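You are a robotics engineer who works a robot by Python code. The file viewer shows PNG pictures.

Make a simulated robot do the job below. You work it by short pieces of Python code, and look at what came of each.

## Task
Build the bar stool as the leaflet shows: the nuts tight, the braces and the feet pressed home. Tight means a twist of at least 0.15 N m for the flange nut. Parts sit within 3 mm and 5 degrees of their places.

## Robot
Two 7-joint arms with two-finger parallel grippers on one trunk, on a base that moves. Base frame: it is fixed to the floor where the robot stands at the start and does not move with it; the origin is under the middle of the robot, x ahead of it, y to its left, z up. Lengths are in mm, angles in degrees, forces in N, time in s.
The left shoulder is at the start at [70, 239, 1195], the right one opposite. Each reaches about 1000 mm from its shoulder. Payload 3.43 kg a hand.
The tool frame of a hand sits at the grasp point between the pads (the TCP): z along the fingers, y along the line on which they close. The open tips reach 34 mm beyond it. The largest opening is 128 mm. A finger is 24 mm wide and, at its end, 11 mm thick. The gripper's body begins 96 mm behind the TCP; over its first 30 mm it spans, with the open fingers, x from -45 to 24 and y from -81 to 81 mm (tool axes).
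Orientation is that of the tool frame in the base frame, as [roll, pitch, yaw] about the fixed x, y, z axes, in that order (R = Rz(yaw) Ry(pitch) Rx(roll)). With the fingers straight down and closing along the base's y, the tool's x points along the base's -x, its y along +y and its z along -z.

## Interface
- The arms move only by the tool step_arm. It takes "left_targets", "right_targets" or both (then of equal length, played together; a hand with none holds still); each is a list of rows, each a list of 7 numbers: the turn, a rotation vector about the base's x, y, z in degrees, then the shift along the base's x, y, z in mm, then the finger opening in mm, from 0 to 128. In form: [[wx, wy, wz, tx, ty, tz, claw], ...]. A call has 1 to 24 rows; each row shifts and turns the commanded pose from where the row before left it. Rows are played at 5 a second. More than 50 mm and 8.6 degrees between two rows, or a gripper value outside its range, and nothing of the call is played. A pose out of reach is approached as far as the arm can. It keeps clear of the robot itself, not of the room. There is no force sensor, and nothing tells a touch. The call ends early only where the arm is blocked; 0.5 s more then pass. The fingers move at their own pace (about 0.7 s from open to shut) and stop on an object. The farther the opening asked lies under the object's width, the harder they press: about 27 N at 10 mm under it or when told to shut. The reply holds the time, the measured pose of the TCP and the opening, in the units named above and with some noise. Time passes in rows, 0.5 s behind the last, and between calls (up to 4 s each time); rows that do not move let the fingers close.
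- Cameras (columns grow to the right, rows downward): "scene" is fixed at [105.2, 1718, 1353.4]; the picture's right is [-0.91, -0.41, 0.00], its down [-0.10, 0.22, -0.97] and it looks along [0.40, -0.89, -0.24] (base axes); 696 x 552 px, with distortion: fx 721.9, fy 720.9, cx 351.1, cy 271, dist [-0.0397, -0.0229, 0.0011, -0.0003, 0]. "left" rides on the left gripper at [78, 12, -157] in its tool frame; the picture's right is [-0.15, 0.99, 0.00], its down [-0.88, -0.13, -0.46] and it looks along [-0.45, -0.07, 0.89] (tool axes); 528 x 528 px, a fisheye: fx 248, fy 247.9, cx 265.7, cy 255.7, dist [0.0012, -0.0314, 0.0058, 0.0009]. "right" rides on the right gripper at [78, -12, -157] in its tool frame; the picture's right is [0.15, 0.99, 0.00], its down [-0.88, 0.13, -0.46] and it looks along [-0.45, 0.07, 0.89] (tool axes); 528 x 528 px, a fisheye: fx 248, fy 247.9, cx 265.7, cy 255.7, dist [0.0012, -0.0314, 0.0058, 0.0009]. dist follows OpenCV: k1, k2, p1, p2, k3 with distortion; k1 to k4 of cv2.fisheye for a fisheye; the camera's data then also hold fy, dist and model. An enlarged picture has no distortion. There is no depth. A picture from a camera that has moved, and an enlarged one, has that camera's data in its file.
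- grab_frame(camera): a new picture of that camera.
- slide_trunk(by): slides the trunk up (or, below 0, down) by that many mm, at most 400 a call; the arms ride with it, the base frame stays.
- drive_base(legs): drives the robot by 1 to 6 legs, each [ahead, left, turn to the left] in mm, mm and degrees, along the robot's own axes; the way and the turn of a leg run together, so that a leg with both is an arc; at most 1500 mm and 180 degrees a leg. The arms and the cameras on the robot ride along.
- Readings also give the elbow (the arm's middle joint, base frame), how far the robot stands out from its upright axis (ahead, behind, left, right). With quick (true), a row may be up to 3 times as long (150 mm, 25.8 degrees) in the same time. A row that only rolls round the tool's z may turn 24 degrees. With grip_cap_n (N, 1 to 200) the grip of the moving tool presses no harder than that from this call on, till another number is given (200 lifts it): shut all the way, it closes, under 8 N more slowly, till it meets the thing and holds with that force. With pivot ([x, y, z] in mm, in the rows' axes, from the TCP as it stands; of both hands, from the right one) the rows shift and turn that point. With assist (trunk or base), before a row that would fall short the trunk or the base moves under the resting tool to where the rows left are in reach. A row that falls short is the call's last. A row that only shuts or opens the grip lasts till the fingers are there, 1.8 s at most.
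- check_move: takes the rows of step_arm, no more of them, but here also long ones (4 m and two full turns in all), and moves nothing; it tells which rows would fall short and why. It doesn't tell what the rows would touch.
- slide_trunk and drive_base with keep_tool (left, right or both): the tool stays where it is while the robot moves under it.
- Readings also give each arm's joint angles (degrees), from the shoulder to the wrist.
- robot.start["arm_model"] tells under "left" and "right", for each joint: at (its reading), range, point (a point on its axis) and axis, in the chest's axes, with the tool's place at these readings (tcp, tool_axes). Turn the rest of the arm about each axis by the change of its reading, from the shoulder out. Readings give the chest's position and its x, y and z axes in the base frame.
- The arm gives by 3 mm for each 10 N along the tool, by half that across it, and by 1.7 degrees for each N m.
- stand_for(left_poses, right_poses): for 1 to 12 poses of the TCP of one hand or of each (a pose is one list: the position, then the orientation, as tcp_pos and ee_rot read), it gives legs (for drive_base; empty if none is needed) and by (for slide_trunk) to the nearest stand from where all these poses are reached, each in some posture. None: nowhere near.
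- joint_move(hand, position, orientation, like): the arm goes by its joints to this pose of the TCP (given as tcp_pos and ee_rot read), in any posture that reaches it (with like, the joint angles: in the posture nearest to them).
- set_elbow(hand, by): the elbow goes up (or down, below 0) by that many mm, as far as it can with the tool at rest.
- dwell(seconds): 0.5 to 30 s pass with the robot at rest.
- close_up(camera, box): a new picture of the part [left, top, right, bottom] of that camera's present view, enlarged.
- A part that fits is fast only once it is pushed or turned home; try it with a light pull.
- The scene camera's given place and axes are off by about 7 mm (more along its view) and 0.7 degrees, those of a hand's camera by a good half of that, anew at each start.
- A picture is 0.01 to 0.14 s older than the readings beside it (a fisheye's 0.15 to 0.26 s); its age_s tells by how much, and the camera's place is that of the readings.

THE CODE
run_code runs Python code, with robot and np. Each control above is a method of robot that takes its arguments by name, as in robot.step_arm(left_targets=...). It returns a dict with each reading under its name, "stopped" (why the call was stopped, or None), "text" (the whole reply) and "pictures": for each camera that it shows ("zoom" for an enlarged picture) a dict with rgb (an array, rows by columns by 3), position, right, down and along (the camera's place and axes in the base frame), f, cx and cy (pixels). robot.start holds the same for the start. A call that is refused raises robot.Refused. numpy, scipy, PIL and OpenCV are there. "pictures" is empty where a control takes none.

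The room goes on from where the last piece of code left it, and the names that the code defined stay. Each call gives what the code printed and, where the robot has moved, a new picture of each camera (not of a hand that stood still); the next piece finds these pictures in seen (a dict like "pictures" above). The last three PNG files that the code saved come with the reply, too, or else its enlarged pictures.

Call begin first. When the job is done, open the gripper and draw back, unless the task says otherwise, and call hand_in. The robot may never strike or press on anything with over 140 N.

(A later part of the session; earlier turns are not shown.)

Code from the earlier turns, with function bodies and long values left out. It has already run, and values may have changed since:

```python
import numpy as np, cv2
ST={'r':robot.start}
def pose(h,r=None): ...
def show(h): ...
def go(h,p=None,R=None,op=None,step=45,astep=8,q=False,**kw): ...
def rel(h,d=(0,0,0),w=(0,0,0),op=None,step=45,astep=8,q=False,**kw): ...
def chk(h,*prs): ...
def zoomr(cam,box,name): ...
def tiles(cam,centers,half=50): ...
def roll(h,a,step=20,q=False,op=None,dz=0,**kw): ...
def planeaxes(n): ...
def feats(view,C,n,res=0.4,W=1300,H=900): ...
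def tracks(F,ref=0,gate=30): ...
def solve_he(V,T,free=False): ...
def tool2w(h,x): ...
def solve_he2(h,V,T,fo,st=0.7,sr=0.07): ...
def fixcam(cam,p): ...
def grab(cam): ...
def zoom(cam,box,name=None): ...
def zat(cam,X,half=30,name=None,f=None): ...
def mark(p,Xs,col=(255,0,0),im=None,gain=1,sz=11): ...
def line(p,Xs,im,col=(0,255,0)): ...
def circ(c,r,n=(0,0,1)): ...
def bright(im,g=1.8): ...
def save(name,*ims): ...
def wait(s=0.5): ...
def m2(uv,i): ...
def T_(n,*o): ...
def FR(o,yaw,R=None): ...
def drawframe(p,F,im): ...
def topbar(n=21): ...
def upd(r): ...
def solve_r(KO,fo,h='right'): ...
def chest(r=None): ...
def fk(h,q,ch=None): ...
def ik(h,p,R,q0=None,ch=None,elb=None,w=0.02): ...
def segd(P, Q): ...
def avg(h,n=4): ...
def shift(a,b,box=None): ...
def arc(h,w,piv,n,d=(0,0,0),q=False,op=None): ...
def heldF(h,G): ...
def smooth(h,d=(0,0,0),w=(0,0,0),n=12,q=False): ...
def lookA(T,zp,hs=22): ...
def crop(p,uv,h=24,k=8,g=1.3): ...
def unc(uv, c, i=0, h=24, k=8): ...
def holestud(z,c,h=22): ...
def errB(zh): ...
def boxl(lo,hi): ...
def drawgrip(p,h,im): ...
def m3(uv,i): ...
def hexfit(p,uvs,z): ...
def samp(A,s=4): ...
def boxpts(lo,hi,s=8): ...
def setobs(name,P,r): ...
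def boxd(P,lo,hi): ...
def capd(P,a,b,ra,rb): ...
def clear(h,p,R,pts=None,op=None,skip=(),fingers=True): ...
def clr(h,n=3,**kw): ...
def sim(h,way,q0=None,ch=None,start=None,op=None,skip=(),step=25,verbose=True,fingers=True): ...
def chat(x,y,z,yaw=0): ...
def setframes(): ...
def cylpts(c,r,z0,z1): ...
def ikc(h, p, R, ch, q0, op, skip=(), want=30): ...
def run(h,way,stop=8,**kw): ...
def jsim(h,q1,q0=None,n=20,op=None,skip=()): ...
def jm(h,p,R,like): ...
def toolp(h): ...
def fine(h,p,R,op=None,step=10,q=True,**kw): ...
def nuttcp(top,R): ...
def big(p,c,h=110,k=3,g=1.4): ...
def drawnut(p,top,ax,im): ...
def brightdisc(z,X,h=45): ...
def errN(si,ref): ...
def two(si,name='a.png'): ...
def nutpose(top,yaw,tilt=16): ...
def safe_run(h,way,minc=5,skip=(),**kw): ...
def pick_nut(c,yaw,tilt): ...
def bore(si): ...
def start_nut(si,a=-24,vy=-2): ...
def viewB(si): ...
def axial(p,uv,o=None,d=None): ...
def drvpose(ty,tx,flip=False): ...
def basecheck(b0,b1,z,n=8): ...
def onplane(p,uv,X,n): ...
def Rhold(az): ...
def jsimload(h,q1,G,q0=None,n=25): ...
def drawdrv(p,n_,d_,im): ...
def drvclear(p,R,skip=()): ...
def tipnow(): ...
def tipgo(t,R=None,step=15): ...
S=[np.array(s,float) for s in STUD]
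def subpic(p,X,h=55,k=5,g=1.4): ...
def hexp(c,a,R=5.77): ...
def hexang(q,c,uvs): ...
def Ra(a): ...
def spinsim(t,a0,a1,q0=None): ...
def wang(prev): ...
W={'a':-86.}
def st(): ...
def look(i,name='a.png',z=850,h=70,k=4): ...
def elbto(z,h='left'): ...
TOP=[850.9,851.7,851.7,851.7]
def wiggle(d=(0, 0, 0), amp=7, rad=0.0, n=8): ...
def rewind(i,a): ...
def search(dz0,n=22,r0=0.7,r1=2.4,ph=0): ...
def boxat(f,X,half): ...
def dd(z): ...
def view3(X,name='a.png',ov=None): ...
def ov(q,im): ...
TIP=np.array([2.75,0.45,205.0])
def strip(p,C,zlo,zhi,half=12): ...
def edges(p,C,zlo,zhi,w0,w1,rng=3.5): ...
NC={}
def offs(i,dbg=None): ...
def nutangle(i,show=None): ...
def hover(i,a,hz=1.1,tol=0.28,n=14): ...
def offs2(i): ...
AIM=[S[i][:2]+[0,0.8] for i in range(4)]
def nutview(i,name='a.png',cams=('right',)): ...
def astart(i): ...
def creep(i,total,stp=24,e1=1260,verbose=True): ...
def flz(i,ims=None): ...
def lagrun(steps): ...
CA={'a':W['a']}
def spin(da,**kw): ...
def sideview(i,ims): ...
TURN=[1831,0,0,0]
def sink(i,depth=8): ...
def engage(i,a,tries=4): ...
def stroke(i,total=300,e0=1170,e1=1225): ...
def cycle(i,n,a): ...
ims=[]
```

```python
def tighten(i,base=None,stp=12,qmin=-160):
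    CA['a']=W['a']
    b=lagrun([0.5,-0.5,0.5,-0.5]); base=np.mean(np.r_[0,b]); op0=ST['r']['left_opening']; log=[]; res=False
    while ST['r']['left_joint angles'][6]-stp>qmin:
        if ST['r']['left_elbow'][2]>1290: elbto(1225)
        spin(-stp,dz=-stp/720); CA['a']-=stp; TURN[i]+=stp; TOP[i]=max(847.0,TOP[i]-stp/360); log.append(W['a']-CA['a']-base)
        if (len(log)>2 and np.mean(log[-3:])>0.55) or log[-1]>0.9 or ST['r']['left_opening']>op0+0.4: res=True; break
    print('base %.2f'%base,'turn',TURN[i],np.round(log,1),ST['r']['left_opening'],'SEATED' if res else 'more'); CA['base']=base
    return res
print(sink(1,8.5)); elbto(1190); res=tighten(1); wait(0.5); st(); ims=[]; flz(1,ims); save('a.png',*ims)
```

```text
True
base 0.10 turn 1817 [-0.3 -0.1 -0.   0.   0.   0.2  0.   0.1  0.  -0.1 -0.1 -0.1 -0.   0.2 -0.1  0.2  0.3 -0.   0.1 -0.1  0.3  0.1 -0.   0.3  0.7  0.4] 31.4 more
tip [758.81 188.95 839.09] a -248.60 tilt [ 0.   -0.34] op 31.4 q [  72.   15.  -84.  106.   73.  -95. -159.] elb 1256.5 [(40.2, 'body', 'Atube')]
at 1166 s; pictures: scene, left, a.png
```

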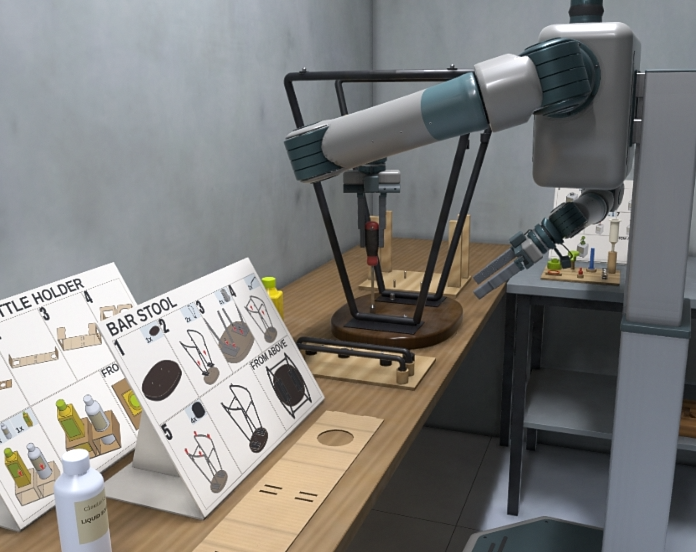

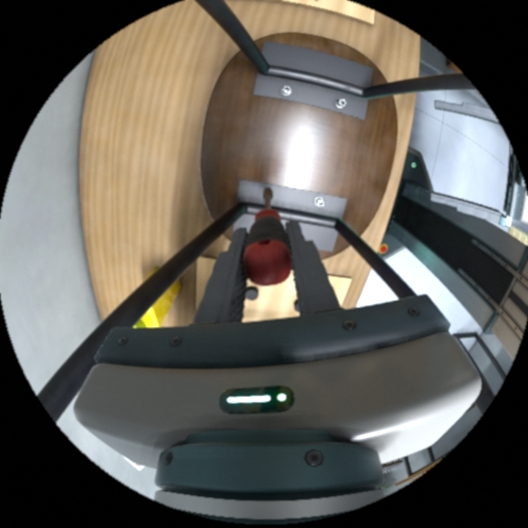

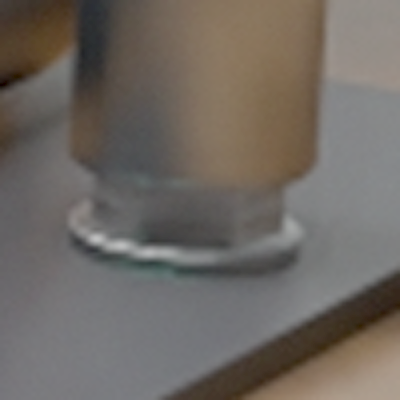

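```python
l1=lagrun([-1.2]*8)-CA['base']; TURN[1]+=10; print('loaded',l1,l1.mean(),ST['r']['left_opening'])
l2=lagrun([1.5,0.6,0.6,-0.6,0.6])-CA['base']; print('off',l2,l2.mean()); st()
```

```text
loaded [0.5 0.5 0.7 0.7 0.8 0.6 0.5 0.6] 0.6127705267429135 31.4
off [ 0.  -0.3 -0.3 -0.1 -0.2] -0.17991273336024846
tip [759.4  189.19 840.73] a -255.90 tilt [ 0.08 -0.1 ] op 31.4 q [  73.   15.  -85.  106.   74.  -95. -166.] elb 1259.5 [(38.6, 'body', 'Atube')]
at 1174 s; pictures: scene, left
```

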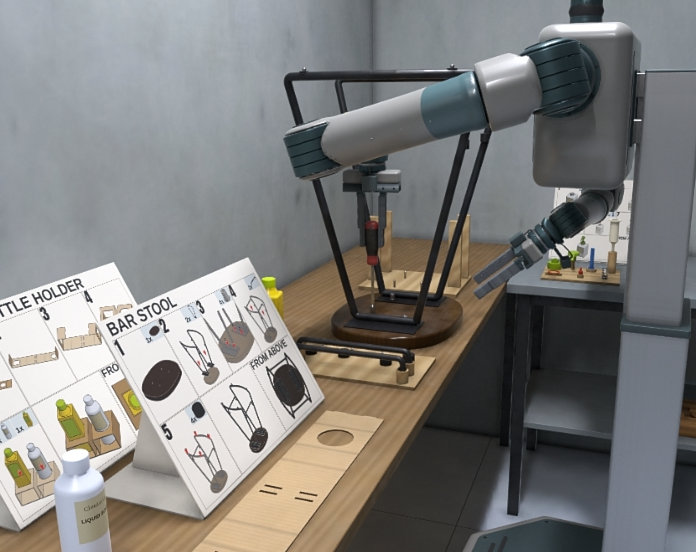

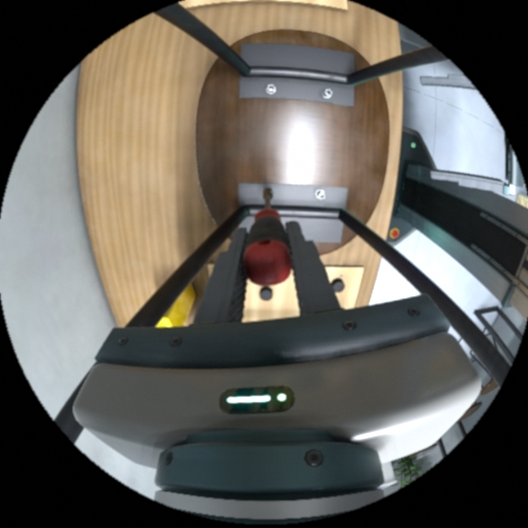

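```python
elbto(1240); rel('left',(0,0,25),step=5,q=True); wait(0.5); st(); spin(170); elbto(1220); st(); nutview(1,'a.png')
Rn=Ra(W['a'])
for i in (3,2):
    print('nut',i,nutangle(i))
    q,w=sim('left',[(np.r_[S[i][:2],864]-Rn@TIP,Rn)])
    q,e,pts=ik('left',np.r_[S[i][:2],864]-Rn@TIP,Rn,q,elb=1240)
    q,w=spinsim(np.r_[S[i][:2],860],W['a'],66,q)
    q,w=spinsim(np.r_[S[i][:2],838],66,-240,q)
```

```text
tip [757.7  191.06 864.2 ] a -255.90 tilt [-0.12  0.3 ] op 31.4 q [  75.   15.  -84.  107.   76.  -96. -165.] elb 1278.2 [(45.6, 'fore', 'Atube')]
tip [755.96 192.53 865.08] a -85.90 tilt [-0.4  -0.16] op 31.4 q [  66.   13.  -73.  107.   70. -107.    2.] elb 1219.9 [(45.3, 'body', 'Atube')]
nut 3 (np.float64(16.0021467141911), np.float64(-21.0), np.float64(10.399999999999999))
[ 768.51   30.42 1069.  ] err 0.0 (44.4, 'body', 'Btube') q [  69.   -8.  -76.   83.   66. -103.   -1.] elb [ 712.  358. 1242.]
[ 769.72   30.58 1065.  ] err 0.0 (46.2, 'body', 'Btube') q [  66.   -9.  -73.   82.   62. -106.   23.] elb [ 704.  353. 1224.]
[ 770.75   31.24 1065.  ] err 0.0 (54.0, 'bump', 'Btube') q [  63.  -10.  -69.   82.   58. -109.   46.] elb [ 696.  348. 1209.]
[ 771.39   32.28 1065.  ] err 0.0 (63.0, 'tip-1', 'Btube') q [  60.  -11.  -65.   82.   54. -112.   69.] elb [ 686.  341. 1193.]
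[ 771.53   33.49 1065.  ] err 0.0 (52.6, 'bump', 'Btube') q [  57.  -12.  -62.   82.   49. -115.   92.] elb [ 675.  333. 1178.]
[ 771.14   34.65 1065.  ] err 0.0 (43.6, 'body', 'Btube') q [  57.  -12.  -62.   83.   50. -115.  117.] elb [ 675.  335. 1178.]
[ 770.29   35.52 1065.  ] err 0.0 (42.5, 'body', 'Btube') q [  57.  -11.  -62.   83.   50. -115.  143.] elb [ 676.  336. 1178.]
[ 771.2    34.54 1043.  ] err 0.0 (36.9, 'body', 'Btube') q [  59.  -10.  -67.   82.   54. -109.  117.] elb [ 684.  348. 1186.]
[ 771.55   33.25 1043.  ] err 0.0 (45.3, 'body', 'Btube') q [  62.   -9.  -72.   81.   58. -106.   92.] elb [ 694.  354. 1203.]
[ 771.25   31.94 1043.  ] err 0.0 (53.0, 'bump', 'Btube') q [  65.   -8.  -75.   81.   62. -103.   66.] elb [ 703.  358. 1220.]
[ 770.38   30.92 1043.  ] err 0.0 (51.5, 'bump', 'Btube') q [  68.   -8.  -78.   81.   66. -100.   39.] elb [ 710.  361. 1234.]
[ 769.13   30.43 1043.  ] err 0.0 (43.7, 'body', 'Btube') q [ 70.  -7. -81.  81.  69. -97.  13.] elb [ 715.  363. 1248.]
[ 767.8    30.58 1043.  ] err 0.0 (38.0, 'body', 'Btube') q [ 72.  -7. -84.  82.  71. -95. -14.] elb [ 720.  365. 1260.]
[ 766.69   31.33 1043.  ] err 0.0 (39.5, 'body', 'Btube') q [ 74.  -7. -86.  82.  73. -93. -41.] elb [ 724.  367. 1272.]
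[ 766.06   32.51 1043.  ] err 0.0 (41.5, 'body', 'Btube') q [ 75.  -6. -89.  82.  75. -91. -68.] elb [ 727.  368. 1282.]
[ 766.06   33.85 1043.  ] err 0.0 (21.6, 'cam', 'Btube') q [ 77.  -6. -90.  83.  77. -89. -95.] elb [ 730.  370. 1292.]
[ 766.68   35.04 1043.  ] err 0.0 (24.4, 'cam', 'Btube') q [  78.   -6.  -92.   83.   78.  -88. -123.] elb [ 732.  371. 1300.]
[ 767.78   35.8  1043.  ] err 0.0 (27.2, 'elbow', 'Atube') q [  79.   -6.  -94.   83.   80.  -86. -150.] elb [ 733.  371. 1308.]
nut 2 (np.float64(20.76684845124845), np.float64(-17.0), np.float64(10.999999999999996))
[ 688.67   25.11 1069.  ] err 0.0 (43.6, 'body', 'Btube') q [  65.   -9.  -77.   95.   66. -107.   12.] elb [ 702.  352. 1220.]
[ 689.88   25.27 1065.  ] err 0.0 (43.5, 'body', 'Btube') q [  66.   -9.  -78.   95.   66. -106.   37.] elb [ 703.  354. 1222.]
[ 690.91   25.93 1065.  ] err 0.0 (44.3, 'body', 'Btube') q [  63.   -9.  -75.   95.   63. -109.   60.] elb [ 694.  350. 1204.]
[ 691.55   26.97 1065.  ] err 0.0 (50.9, 'body', 'Btube') q [  60.  -10.  -72.   95.   59. -113.   84.] elb [ 683.  345. 1186.]
[ 691.69   28.18 1065.  ] err 0.0 (35.2, 'cam', 'Btube') q [  58.  -10.  -70.   95.   57. -115.  107.] elb [ 676.  342. 1175.]
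[ 691.3    29.34 1065.  ] err 0.0 (27.6, 'cam', 'Btube') q [  58.  -10.  -70.   95.   57. -115.  133.] elb [ 676.  343. 1175.]
[ 690.45   30.22 1065.  ] err 0.0 (29.1, 'cam', 'Btube') q [  58.  -10.  -70.   95.   57. -115.  158.] elb [ 676.  344. 1175.]
[ 691.36   29.23 1043.  ] err 0.0 (22.6, 'cam', 'Btube') q [  60.   -9.  -75.   94.   60. -109.  132.] elb [ 686.  354. 1186.]
[ 691.71   27.94 1043.  ] err 0.0 (25.2, 'cam', 'Btube') q [  63.   -8.  -79.   94.   64. -105.  106.] elb [ 697.  358. 1206.]
[ 691.41   26.63 1043.  ] err 0.0 (48.6, 'cam', 'Bsock') q [  66.   -8.  -82.   94.   67. -102.   80.] elb [ 706.  360. 1224.]
[ 690.54   25.62 1043.  ] err 0.0 (38.8, 'body', 'Btube') q [ 69.  -8. -85.  94.  70. -98.  54.] elb [ 712.  361. 1241.]
[ 689.29   25.12 1043.  ] err 0.0 (39.6, 'body', 'Btube') q [ 72.  -7. -88.  94.  72. -96.  27.] elb [ 718.  361. 1256.]
[ 687.96   25.27 1043.  ] err 0.0 (37.0, 'body', 'Btube') q [ 74.  -7. -90.  94.  74. -93.   0.] elb [ 722.  362. 1270.]
[ 686.85   26.02 1043.  ] err 0.0 (44.6, 'elbow', 'Atube') q [ 76.  -7. -92.  94.  76. -91. -27.] elb [ 726.  362. 1283.]
[ 686.22   27.21 1043.  ] err 0.0 (34.4, 'elbow', 'Atube') q [ 77.  -7. -94.  95.  77. -89. -54.] elb [ 729.  362. 1294.]
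[ 686.21   28.54 1043.  ] err 0.0 (25.3, 'elbow', 'Atube') q [ 79.  -7. -96.  95.  79. -87. -81.] elb [ 731.  363. 1305.]
[ 686.83   29.73 1043.  ] err 0.0 (17.2, 'elbow', 'Atube') q [  80.   -7.  -97.   95.   80.  -85. -109.] elb [ 733.  363. 1314.]
[ 687.94   30.49 1043.  ] err 0.0 (9.9, 'elbow', 'Atube') q [  82.   -7.  -98.   95.   81.  -83. -137.] elb [ 734.  363. 1323.]
at 1182 s; pictures: scene, left, a.png
```

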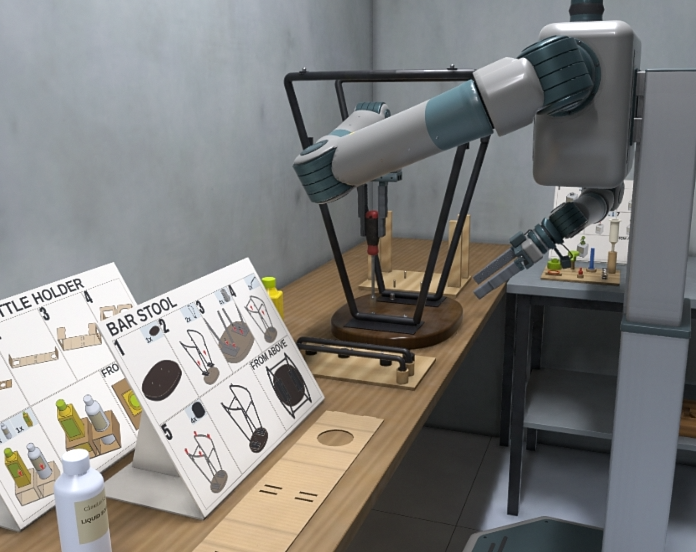

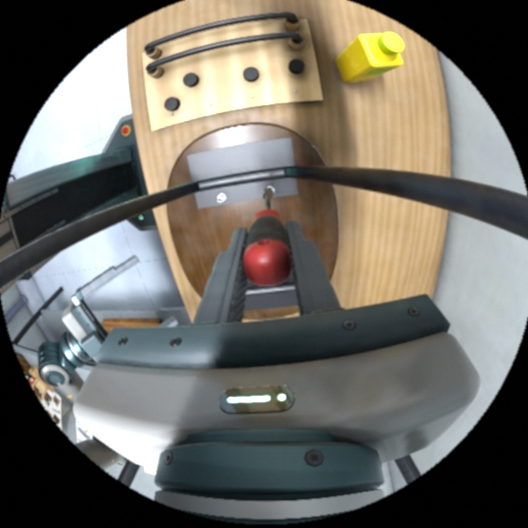

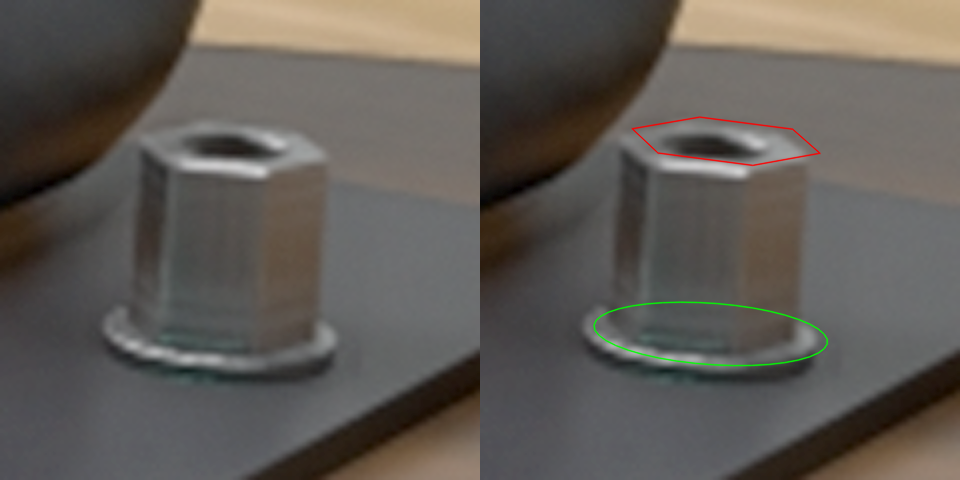

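```python
def spinE(da,dz=0,emax=1215,eset=1190,part=100):
    n=int(np.ceil(abs(da)/part)); a0=W['a']; lags=[]
    for k in range(n):
        if ST['r']['left_elbow'][2]>emax: elbto(eset)
        spin(da/n,dz=dz/n); lags.append(round(float(W['a']-a0-da/n*(k+1)),1))
    return lags
def stroke(i,total=300):
    lags=spinE(-total,-total/360); TOP[i]-=total/360; TURN[i]+=total; wait(0.5); print('stroke',TURN[i],'lag',lags,end=' '); st()
def rewind(i,a):
    elbto(1200); t,R=tipnow(); rel('left',(0,0,TOP[i]+6-t[2]),step=4,q=True); wait(0.5); t,R=tipnow()
    assert t[2]>TOP[i]+3
    spinE(a-W['a'],part=160,emax=1235,eset=1210); wait(0.5); W['a']=wang(W['a'])
elbto(1190); Rn=Ra(W['a'])
ok=run('left',[(np.r_[762,110,866]-Rn@TIP,Rn)],step=25); elbto(1200)
tipgo(np.r_[AIM[3],864],step=25); wait(0.5); st()
spinE(74-W['a'],part=90,emax=1235,eset=1210); wait(0.5); st()
dbg=[]; print(offs(3,dbg)); save('b.png',np.vstack(dbg))
```

```text
at [ 760.6  108.  1070.6] q [  72.    3.  -80.   97.   72. -100.    5.] elb [ 730.  445. 1259.] [(60.5, 'fore', 'Atube'), (90.6, 'fore', 'Asock')]
tip [768.47  33.84 863.28] a -86.00 tilt [0.36 0.17] op 31.4 q [  72.   -7.  -80.   84.   70. -100.    2.] elb 1258.9 [(46.1, 'body', 'Btube')]
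tip [767.36  34.89 864.82] a 74.00 tilt [-0.6   0.19] op 31.4 q [  70.   -7.  -78.   83.   69. -102.  160.] elb 1249.4 [(46.7, 'body', 'Btube')]
(array([-1.16,  1.07]), array([767.36,  34.89, 864.82]), array([-1.05, 14.9 ,  0.15, 10.5 ,  0.6 , 14.8 , -0.1 , 11.6 ]))
at 1196 s; pictures: scene, left, b.png
```

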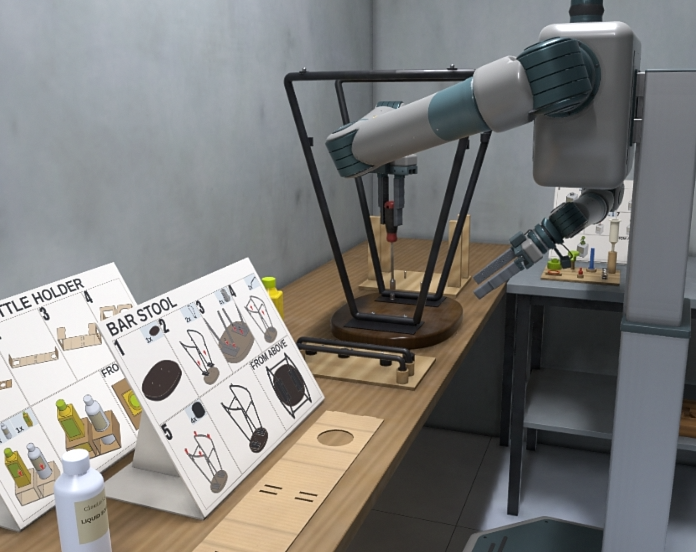

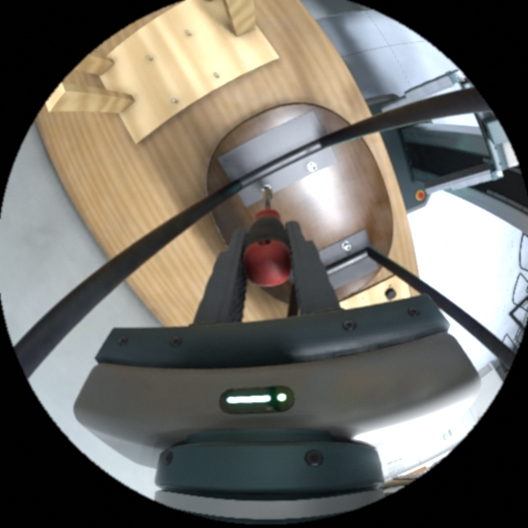

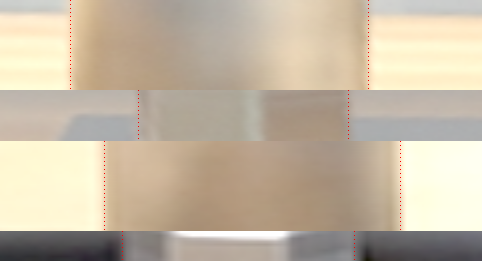

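```python
ok=engage(3,74); ims=[]; sideview(3,ims)
if ok: ok=cycle(3,1,75); sideview(3,ims)
save('a.png',*ims)
```

```text
engage 0 False 13 pre [-0.2  -0.58] post [ 0.17 -0.03] z -4.3 a 74.1 OK
[ 1.5  -0.35 -4.33]
stroke 301 lag [0.2, 0.0, -0.1, 0.2] tip [768.44  33.7  843.44] a -226.70 tilt [0.07 0.48] op 31.4 q [  73.   -7.  -85.   84.   72.  -95. -138.] elb 1266.9 [(52.1, 'cam', 'Btube')]
 nut [ 13.  -24.   10.6]
 engage 0 True 2 pre [-0.13  0.19] post [0.03 0.05] z -4.6 a 75.0 OK
[ 0.53  0.3  -4.61]
at 1245 s; pictures: scene, left, a.png
```

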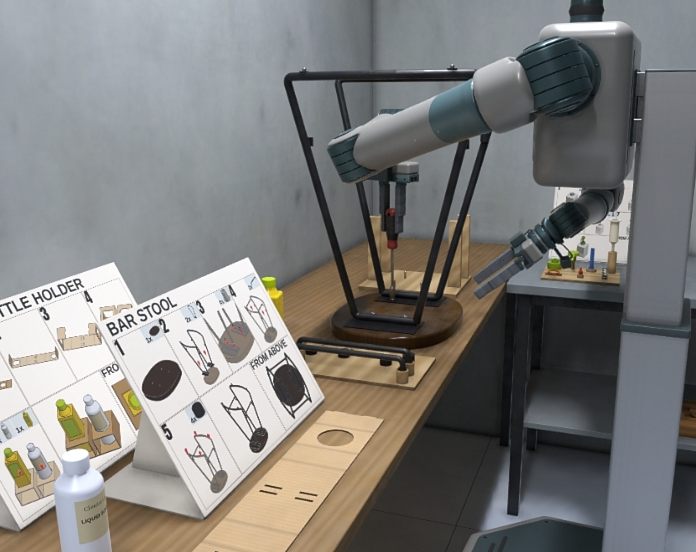

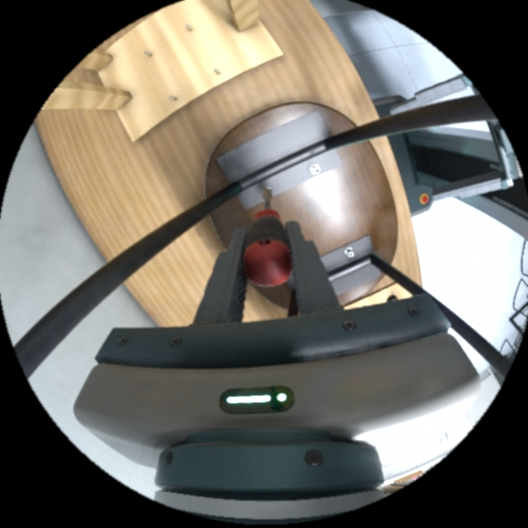

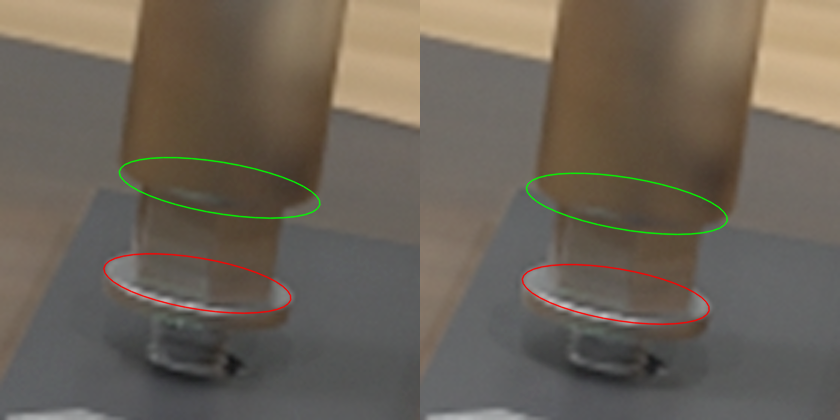

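```python
ok=cycle(3,4,75); ims=[]; sideview(3,ims); save('a.png',*ims); print(TOP, TURN)
```

```text
stroke 603 lag [0.3, 0.0, 0.0, 0.0] tip [768.96  32.71 843.01] a -227.00 tilt [0.03 0.04] op 31.4 q [  73.   -6.  -85.   84.   72.  -95. -138.] elb 1267.2 [(50.5, 'cam', 'Btube')]
 nut [ 15.  -22.   10.7]
 engage 0 True 6 pre [-0.1  -0.16] post [ 0.02 -0.05] z -4.2 a 75.5 OK
stroke 906 lag [-0.2, -0.2, -0.5, -0.4] tip [767.94  34.44 841.83] a -227.90 tilt [-0.55 -0.25] op 31.4 q [  72.   -6.  -84.   84.   72.  -95. -140.] elb 1262.3 [(48.3, 'cam', 'Btube')]
 nut [ 15.  -22.   10.5]
 engage 0 True 3 pre [-0.13  0.19] post [ 0.04 -0.1 ] z -3.6 a 74.8 OK
stroke 1208 lag [0.5, 0.2, 0.1, 0.2] tip [768.31  31.57 840.29] a -227.00 tilt [-0.4  -0.33] op 31.4 q [  73.   -6.  -85.   83.   73.  -94. -139.] elb 1270.4 [(48.4, 'cam', 'Btube')]
 nut [  7. -30.  10.]
 engage 0 True 3 pre [0.22 0.13] post [ 0.13 -0.19] z -3.9 a 75.5 OK
stroke 1510 lag [-0.2, -0.2, -0.1, -0.2] tip [767.88  34.04 840.17] a -226.70 tilt [ 0.31 -0.23] op 31.4 q [  72.   -6.  -84.   85.   71.  -95. -138.] elb 1259.4 [(52.7, 'cam', 'Btube')]
 nut [ 14.  -23.   10.6]
 engage 0 False 13 pre [ 0.46 -0.5 ] post [ 0.4  -0.76] z 0.5 a 75.0 NOT IN
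 engage 1 False 13 pre [ 0.69 -0.82] post [-0.1  -0.57] z -0.3 a 74.9 NOT IN
 engage 2 True 2 pre [-0.09  0.24] post [ 0.02 -0.05] z -4.2 a 74.9 OK
[ 1.01  0.36 -4.16]
[847.0, 847.0, 851.7, 847.5055555555557] [1831, 1827, 0, 1510]
at 1418 s; pictures: scene, left, a.png
```

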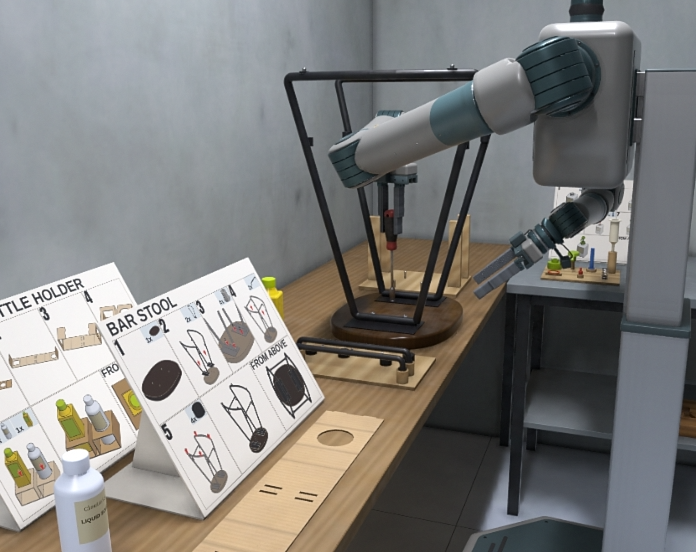

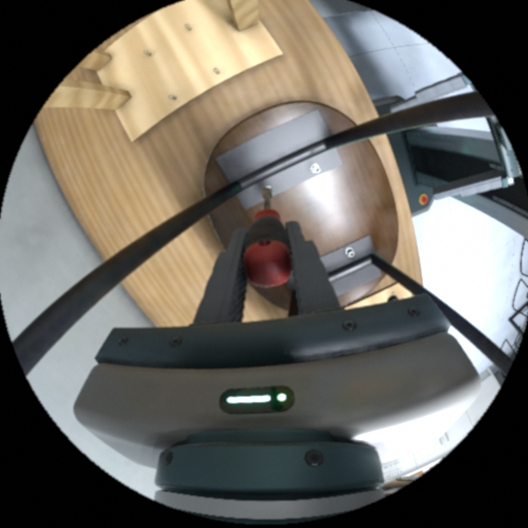

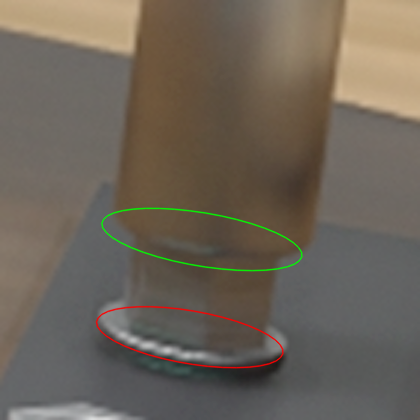

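```python
def tighten(i,stp=12,qmin=-160):
    CA['a']=W['a']
    b=lagrun([0.5,-0.5,0.5,-0.5]); base=np.mean(np.r_[0,b]); op0=ST['r']['left_opening']; log=[]; res=False
    while ST['r']['left_joint angles'][6]-stp>qmin:
        if ST['r']['left_elbow'][2]>1262: elbto(1210)
        spin(-stp,dz=-stp/720); CA['a']-=stp; TURN[i]+=stp; TOP[i]=max(847.0,TOP[i]-stp/360); log.append(W['a']-CA['a']-base)
        if (len(log)>2 and np.mean(log[-3:])>0.5) or log[-1]>0.85 or ST['r']['left_opening']>op0+0.4: res=True; break
    print('base %.2f'%base,'turn',TURN[i],np.round(log,1),ST['r']['left_opening'],'SEATED' if res else 'more'); CA['base']=base
    return res
print(sink(3,8.5)); elbto(1190); res=tighten(3); wait(0.5); st(); ims=[]; flz(3,ims); save('a.png',*ims)
```

```text
True
base 0.10 turn 1822 [-0.   0.1 -0.1  0.1  0.3  0.2  0.   0.2  0.1 -0.1  0.   0.1  0.3  0.4  0.1  0.2  0.2  0.3 -0.1  0.   0.   0.2  0.1  0.3  0.4  0.7] 31.4 more
tip [768.04  31.35 838.96] a -236.60 tilt [-0.23 -0.01] op 31.4 q [  73.   -6.  -85.   83.   73.  -94. -148.] elb 1265.2 [(60.0, 'tip-1', 'Btube')]
at 1452 s; pictures: scene, left, a.png
```

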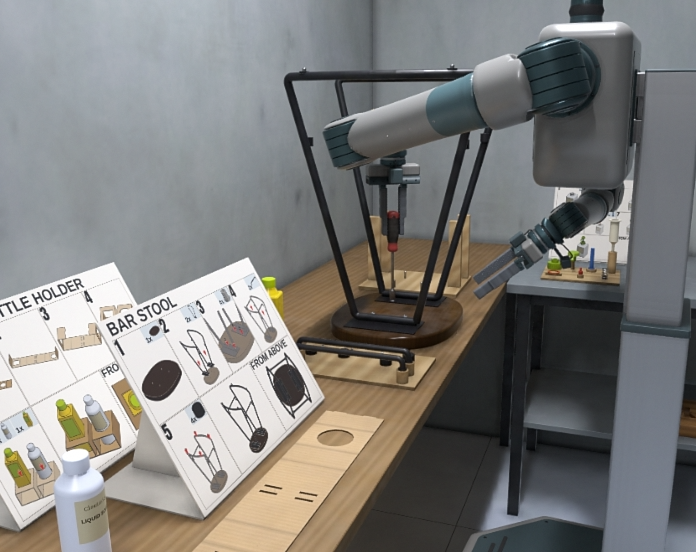

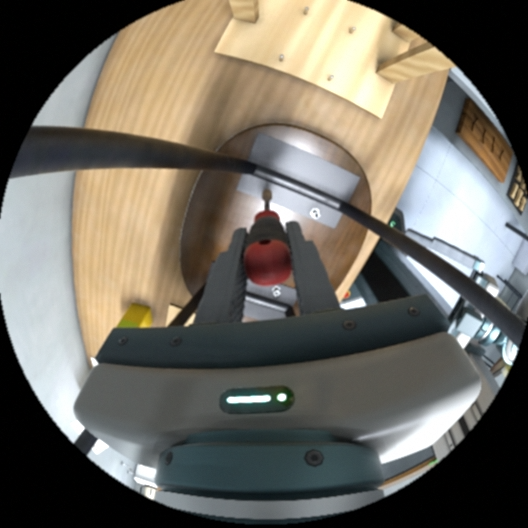

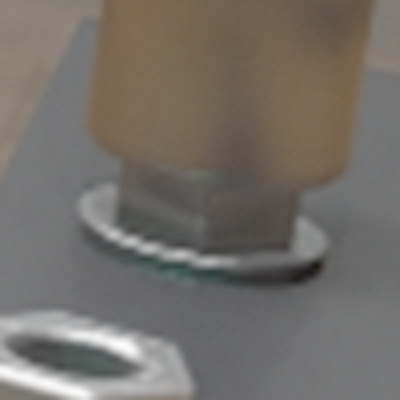

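```python
l1=lagrun([-1.5]*8)-CA['base']; TURN[3]+=12; print('loaded',l1,l1.mean(),ST['r']['left_opening'])
l2=lagrun([1.5,0.6,0.6,-0.6,0.6])-CA['base']; print('off',l2,l2.mean()); st()
z=zat('scene',[S[2][0],S[2][1],860],44); save('a.png',mark(z,[np.r_[S[2][:2],zz] for zz in (841,851,865,880,900,930)]))
```

```text
loaded [0.8 0.7 0.5 0.6 0.4 0.6 0.7 0.3] 0.5755803243377621 31.4
off [ 0.  -0.1 -0.2  0.5 -0.1] 0.020418881014214203
tip [768.39  31.67 839.  ] a -246.40 tilt [-0.12 -0.11] op 31.4 q [  74.   -6.  -86.   83.   73.  -94. -158.] elb 1268.8 [(53.9, 'body', 'Btube')]
at 1460 s; pictures: scene, left, a.png
```

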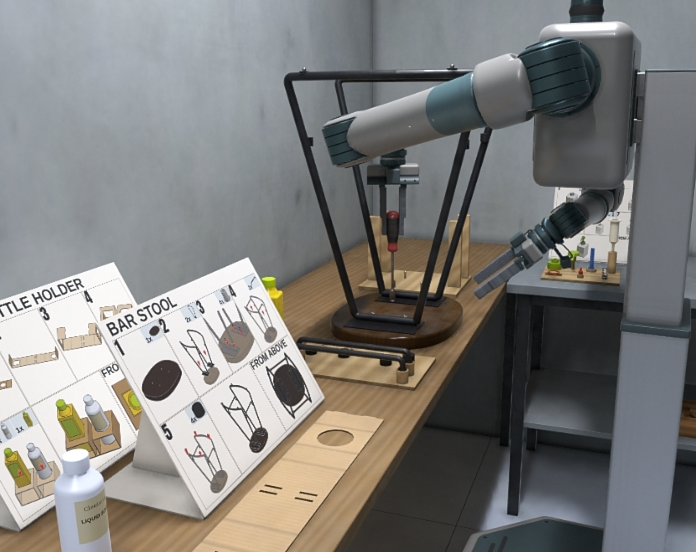

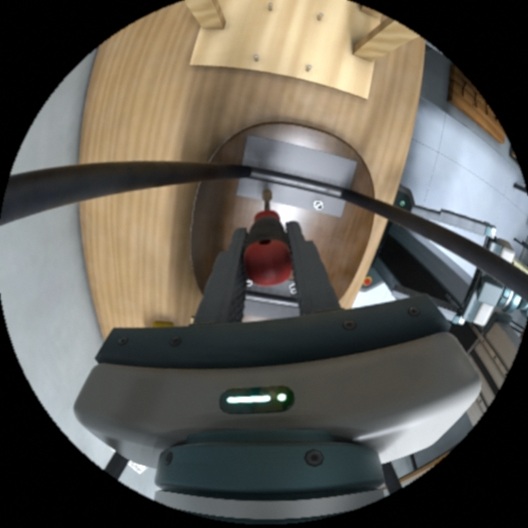

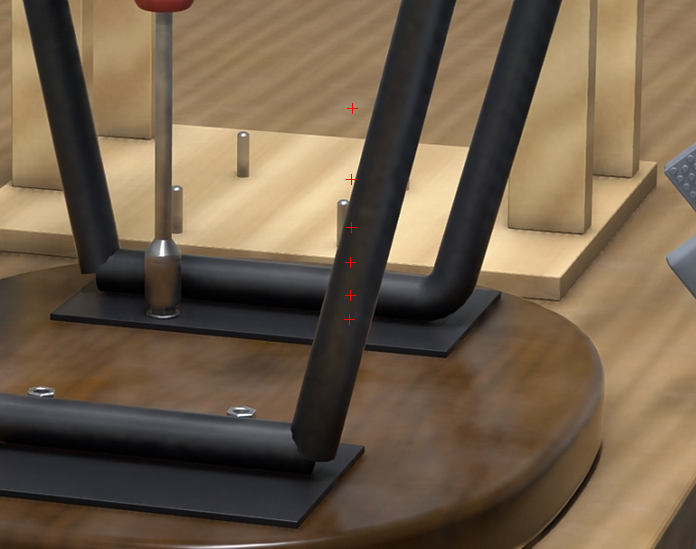

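```python
l1=lagrun([-2.8,-1.5,-1.5,-1.5,-1])-CA['base']; TURN[3]+=5; print('loaded',l1); lagrun([2.5]); wait(0.5)
def shaftc(i,z,t):
    za,zb=915,t[2]+112
    c1,w1,e,I1=edges(z,S[i],za-8,za+8,5.3,6.6,rng=5); c2,w2,e,I2=edges(z,S[i],zb-16,zb,5.3,6.6,rng=5)
    return c1+(c1-c2)*(za-t[2])/(zb-8-za),e,(c1,w1,c2,w2),I1,I2
t,R=tipnow(); z=zat('scene',[S[3][0],S[3][1],905],44); print(shaftc(3,z,t)[::2][:2],NC[3][:2])
elbto(1200); rel('left',(0,0,25),step=5,q=True); wait(0.5); st(); nutview(3,'a.png')
t,R=tipnow(); z=zat('scene',[S[3][0],S[3][1],905],44); print(shaftc(3,z,t)[::2][:2],edges(z,S[3],t[2]+3,t[2]+12,14.7,15.2,rng=4.4)[:2])
spinE(-86-W['a'],part=90,emax=1235,eset=1200); elbto(1190)
tipgo(np.r_[AIM[2],864],step=25); wait(0.5); st(); print(nutangle(2))
```

```text
loaded [0.5 0.5 0.6 0.6 0.4]
(np.float64(-0.3000000000000167), (np.float64(-0.3000000000000167), np.float64(6.599999999999995), np.float64(-0.3000000000000167), np.float64(6.599999999999995))) (np.float64(-0.09999999999999831), np.float64(11.599999999999994))
tip [768.58  29.06 864.24] a -252.30 tilt [ 0.03 -0.43] op 31.4 q [  71.   -7.  -79.   84.   69. -100. -165.] elb 1258.0 [(54.2, 'body', 'Btube')]
(np.float64(0.695356578353466), (np.float64(0.5999999999999801), np.float64(6.599999999999995), np.float64(0.49999999999998046), np.float64(6.599999999999995))) (np.float64(0.5999999999999819), np.float64(14.799999999999999))
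tip [688.34  30.51 863.  ] a -85.90 tilt [-0.09  0.09] op 31.4 q [  65.   -9.  -77.   96.   66. -108.   12.] elb 1218.6 [(43.6, 'body', 'Btube')]
(np.float64(14.850265635619593), np.float64(-23.0), np.float64(10.599999999999998))
at 1479 s; pictures: scene, left, a.png
```

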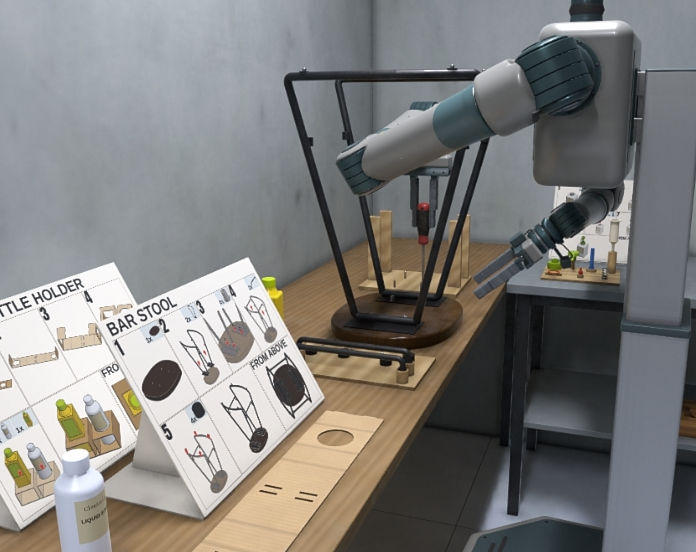

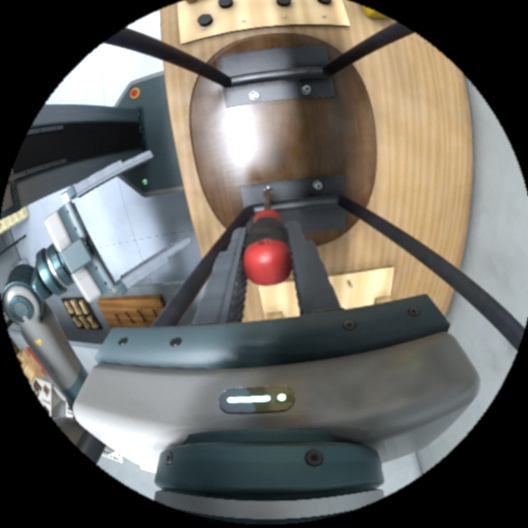

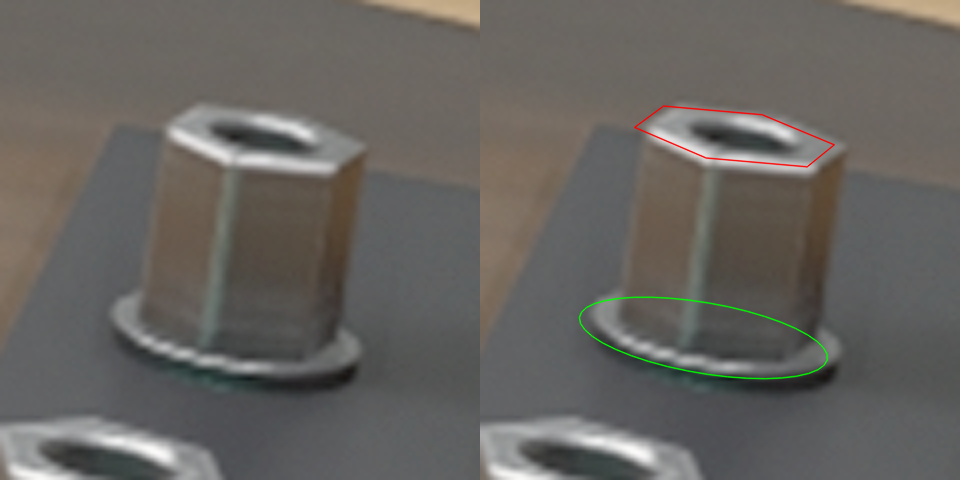

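```python
for i in range(4): print(i,nutangle(i))
fl=grab('left'); p,R=fl['tool']; z2=zat('left',p+R@[0,0,30],70,f=fl); z1=zat('left',p+R@TIP,33,f=fl)
q=subpic(z1,z1['tool'][0]+z1['tool'][1]@TIP,60,4); im=q['rgb'].copy(); p,R=z1['tool']; line(q,circ(p+R@TIP,7.5,R[:,2]),im)
save('a.png',bright(z2['rgb'],1.5),im)
```

```text
0 (np.float64(32.04745796831466), np.float64(-30.0), np.float64(10.2))
1 (np.float64(44.72009340167523), np.float64(-12.5), np.float64(11.199999999999996))
2 (np.float64(14.850265635619593), np.float64(-23.0), np.float64(10.599999999999998))
3 (np.float64(34.06912580912433), np.float64(-3.0), np.float64(10.999999999999996))
at 1479 s; pictures: a.png
```

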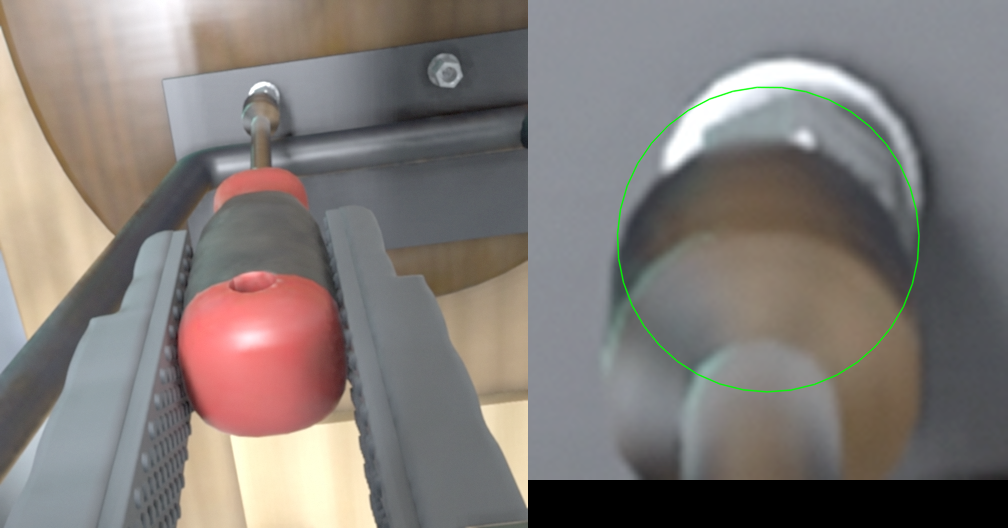

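```python
TIP=np.array([0.0,0.3,205.0])
def shaftc(i,z,t):
    za,zb=917,t[2]+112
    c1,w1,e,I1=edges(z,S[i],za-8,za+8,6.4,7.2,rng=5); c2,w2,e,I2=edges(z,S[i],zb-16,zb,6.4,7.2,rng=5)
    return c1+(c1-c2)*(za-t[2])/(zb-8-za),e,(c1,w1,c2,w2),I1,I2
_offs=offs; NC[2]=(-0.5,)
def offs(i,dbg=None):
    if i!=2: return _offs(i,dbg)
    t,R=tipnow(); z=zat('right',[S[i][0],S[i][1],852],33)
    c1,w1,e,I1=edges(z,S[i],t[2]+3,t[2]+12,14.7,15.2,rng=4.4); c0,w0,e,I0=edges(z,S[i],TOP[i]-8,TOP[i]-3,9.9,11.6,rng=2)
    z=zat('scene',[S[i][0],S[i][1],935],44); c,e2,inf,Ia,Ib=shaftc(i,z,t)
    if dbg is not None:
        for I,c_,w in [(I1,c1,w1),(I0,c0,w0),(Ia,inf[0],inf[1]),(Ib,inf[2],inf[3])]:
            im=np.clip(I[::-1]*16,0,255).astype(np.uint8); im=cv2.resize(im,None,fx=2,fy=3)
            for x in (c_-w/2,c_+w/2): im[::4,int((x+12)*20+.5)]=(255,0,0)
            dbg.append(im)
    return np.linalg.solve(np.array([e,e2]),[c1-c0,c-NC[2][0]]),t,np.array([c1,w1,c0,w0,c,*inf])
spinE(16-W['a'],part=90,emax=1235,eset=1200); wait(0.5); st()
print(hover(2,16,hz=1.5)); dbg=[]; print(offs(2,dbg)); save('b.png',np.vstack(dbg)); look(2,'a.png',z=845); st()
```

```text
tip [687.87  27.64 864.97] a 16.40 tilt [-0.32  0.26] op 31.4 q [ 74.  -8. -86.  95.  74. -98. 118.] elb 1270.4 [(31.8, 'cam', 'Bsock')]
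(True, 4, array([-0.05, -0.26]))
(array([-0.05, -0.26]), array([690.54,  27.64, 853.32]), array([ 0.95, 14.9 ,  0.7 , 10.  , -0.37, -0.45,  6.9 , -0.5 ,  7.  ]))
tip [690.54  27.64 853.32] a 15.80 tilt [-0.11 -0.1 ] op 31.4 q [ 73.  -7. -86.  96.  73. -97. 117.] elb 1262.8 [(32.8, 'cam', 'Btube')]
at 1489 s; pictures: scene, left, b.png, a.png
```

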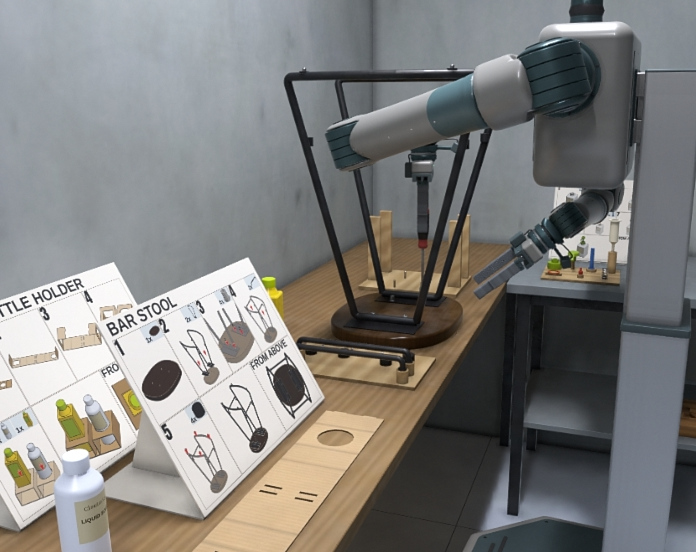

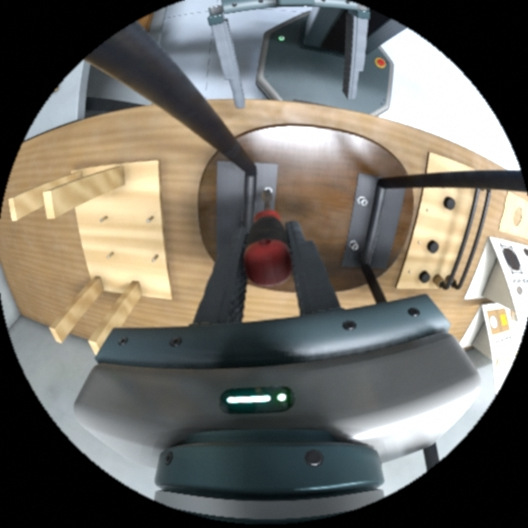

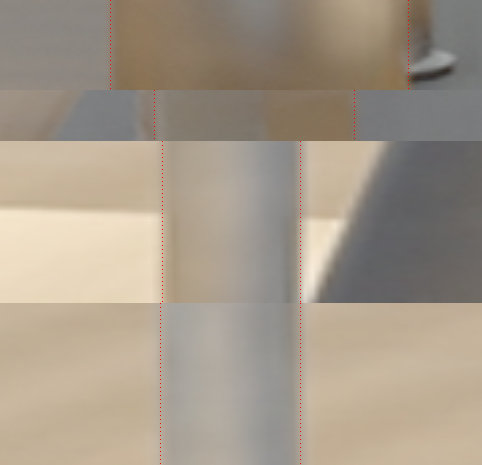

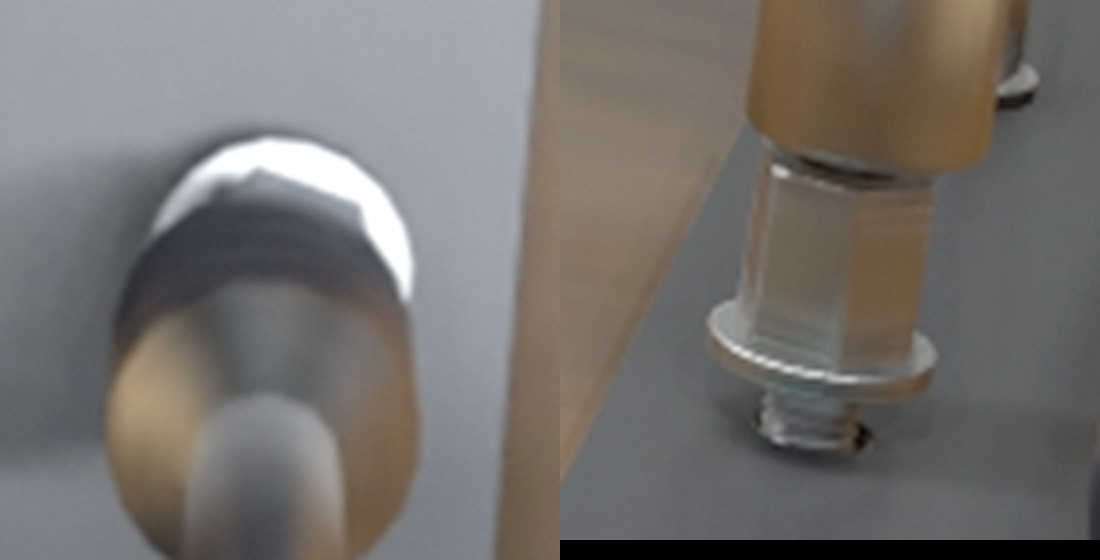

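```python
NANG={2:16.}
def offs(i,dbg=None):
    if i!=2: return _offs(i,dbg)
    t,R=tipnow(); z=zat('right',[S[i][0],S[i][1],852],33)
    v=z['position'][:2]-S[i][:2]; vd=np.degrees(np.arctan2(v[1],v[0])); w=2*5.77*np.abs(np.sin(np.radians(NANG[i]-vd+np.array([0,60,120])))).max()
    c1,w1,e,I1=edges(z,S[i],t[2]+3,t[2]+12,14.7,15.2,rng=4.4); c0,w0,e,I0=edges(z,S[i],TOP[i]-8,TOP[i]-3,w-0.2,w+0.25,rng=2)
    z=zat('scene',[S[i][0],S[i][1],935],44); c,e2,inf,Ia,Ib=shaftc(i,z,t)
    if dbg is not None:
        for I,c_,w in [(I1,c1,w1),(I0,c0,w0),(Ia,inf[0],inf[1]),(Ib,inf[2],inf[3])]:
            im=np.clip(I[::-1]*16,0,255).astype(np.uint8); im=cv2.resize(im,None,fx=2,fy=3)
            for x in (c_-w/2,c_+w/2): im[::4,int((x+12)*20+.5)]=(255,0,0)
            dbg.append(im)
    return np.linalg.solve(np.array([e,e2]),[c1-c0,c-NC[2][0]]),t,np.array([c1,w1,c0,w0,c,*inf])
AIM[2]=S[2][:2]+[1.2,0.3]
ok=engage(2,15.5,tries=2); dbg=[]; print(offs(2,dbg)); save('b.png',np.vstack(dbg)); look(2,'a.png',z=845); st()
```

```text
engage 0 False 13 pre [0.16 0.83] post [-0.16  0.03] z -3.6 a 15.8 OK
(array([-0.16,  0.03]), array([690.35,  28.4 , 848.09]), array([ 0.35, 14.9 ,  0.4 , 10.81, -0.35, -0.55,  6.9 , -0.65,  6.9 ]))
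tip [690.35  28.4  848.09] a 15.80 tilt [-0.13 -0.3 ] op 31.4 q [ 72.  -7. -87.  96.  73. -97. 117.] elb 1255.9 [(32.3, 'cam', 'Btube')]
at 1504 s; pictures: scene, left, b.png, a.png
```

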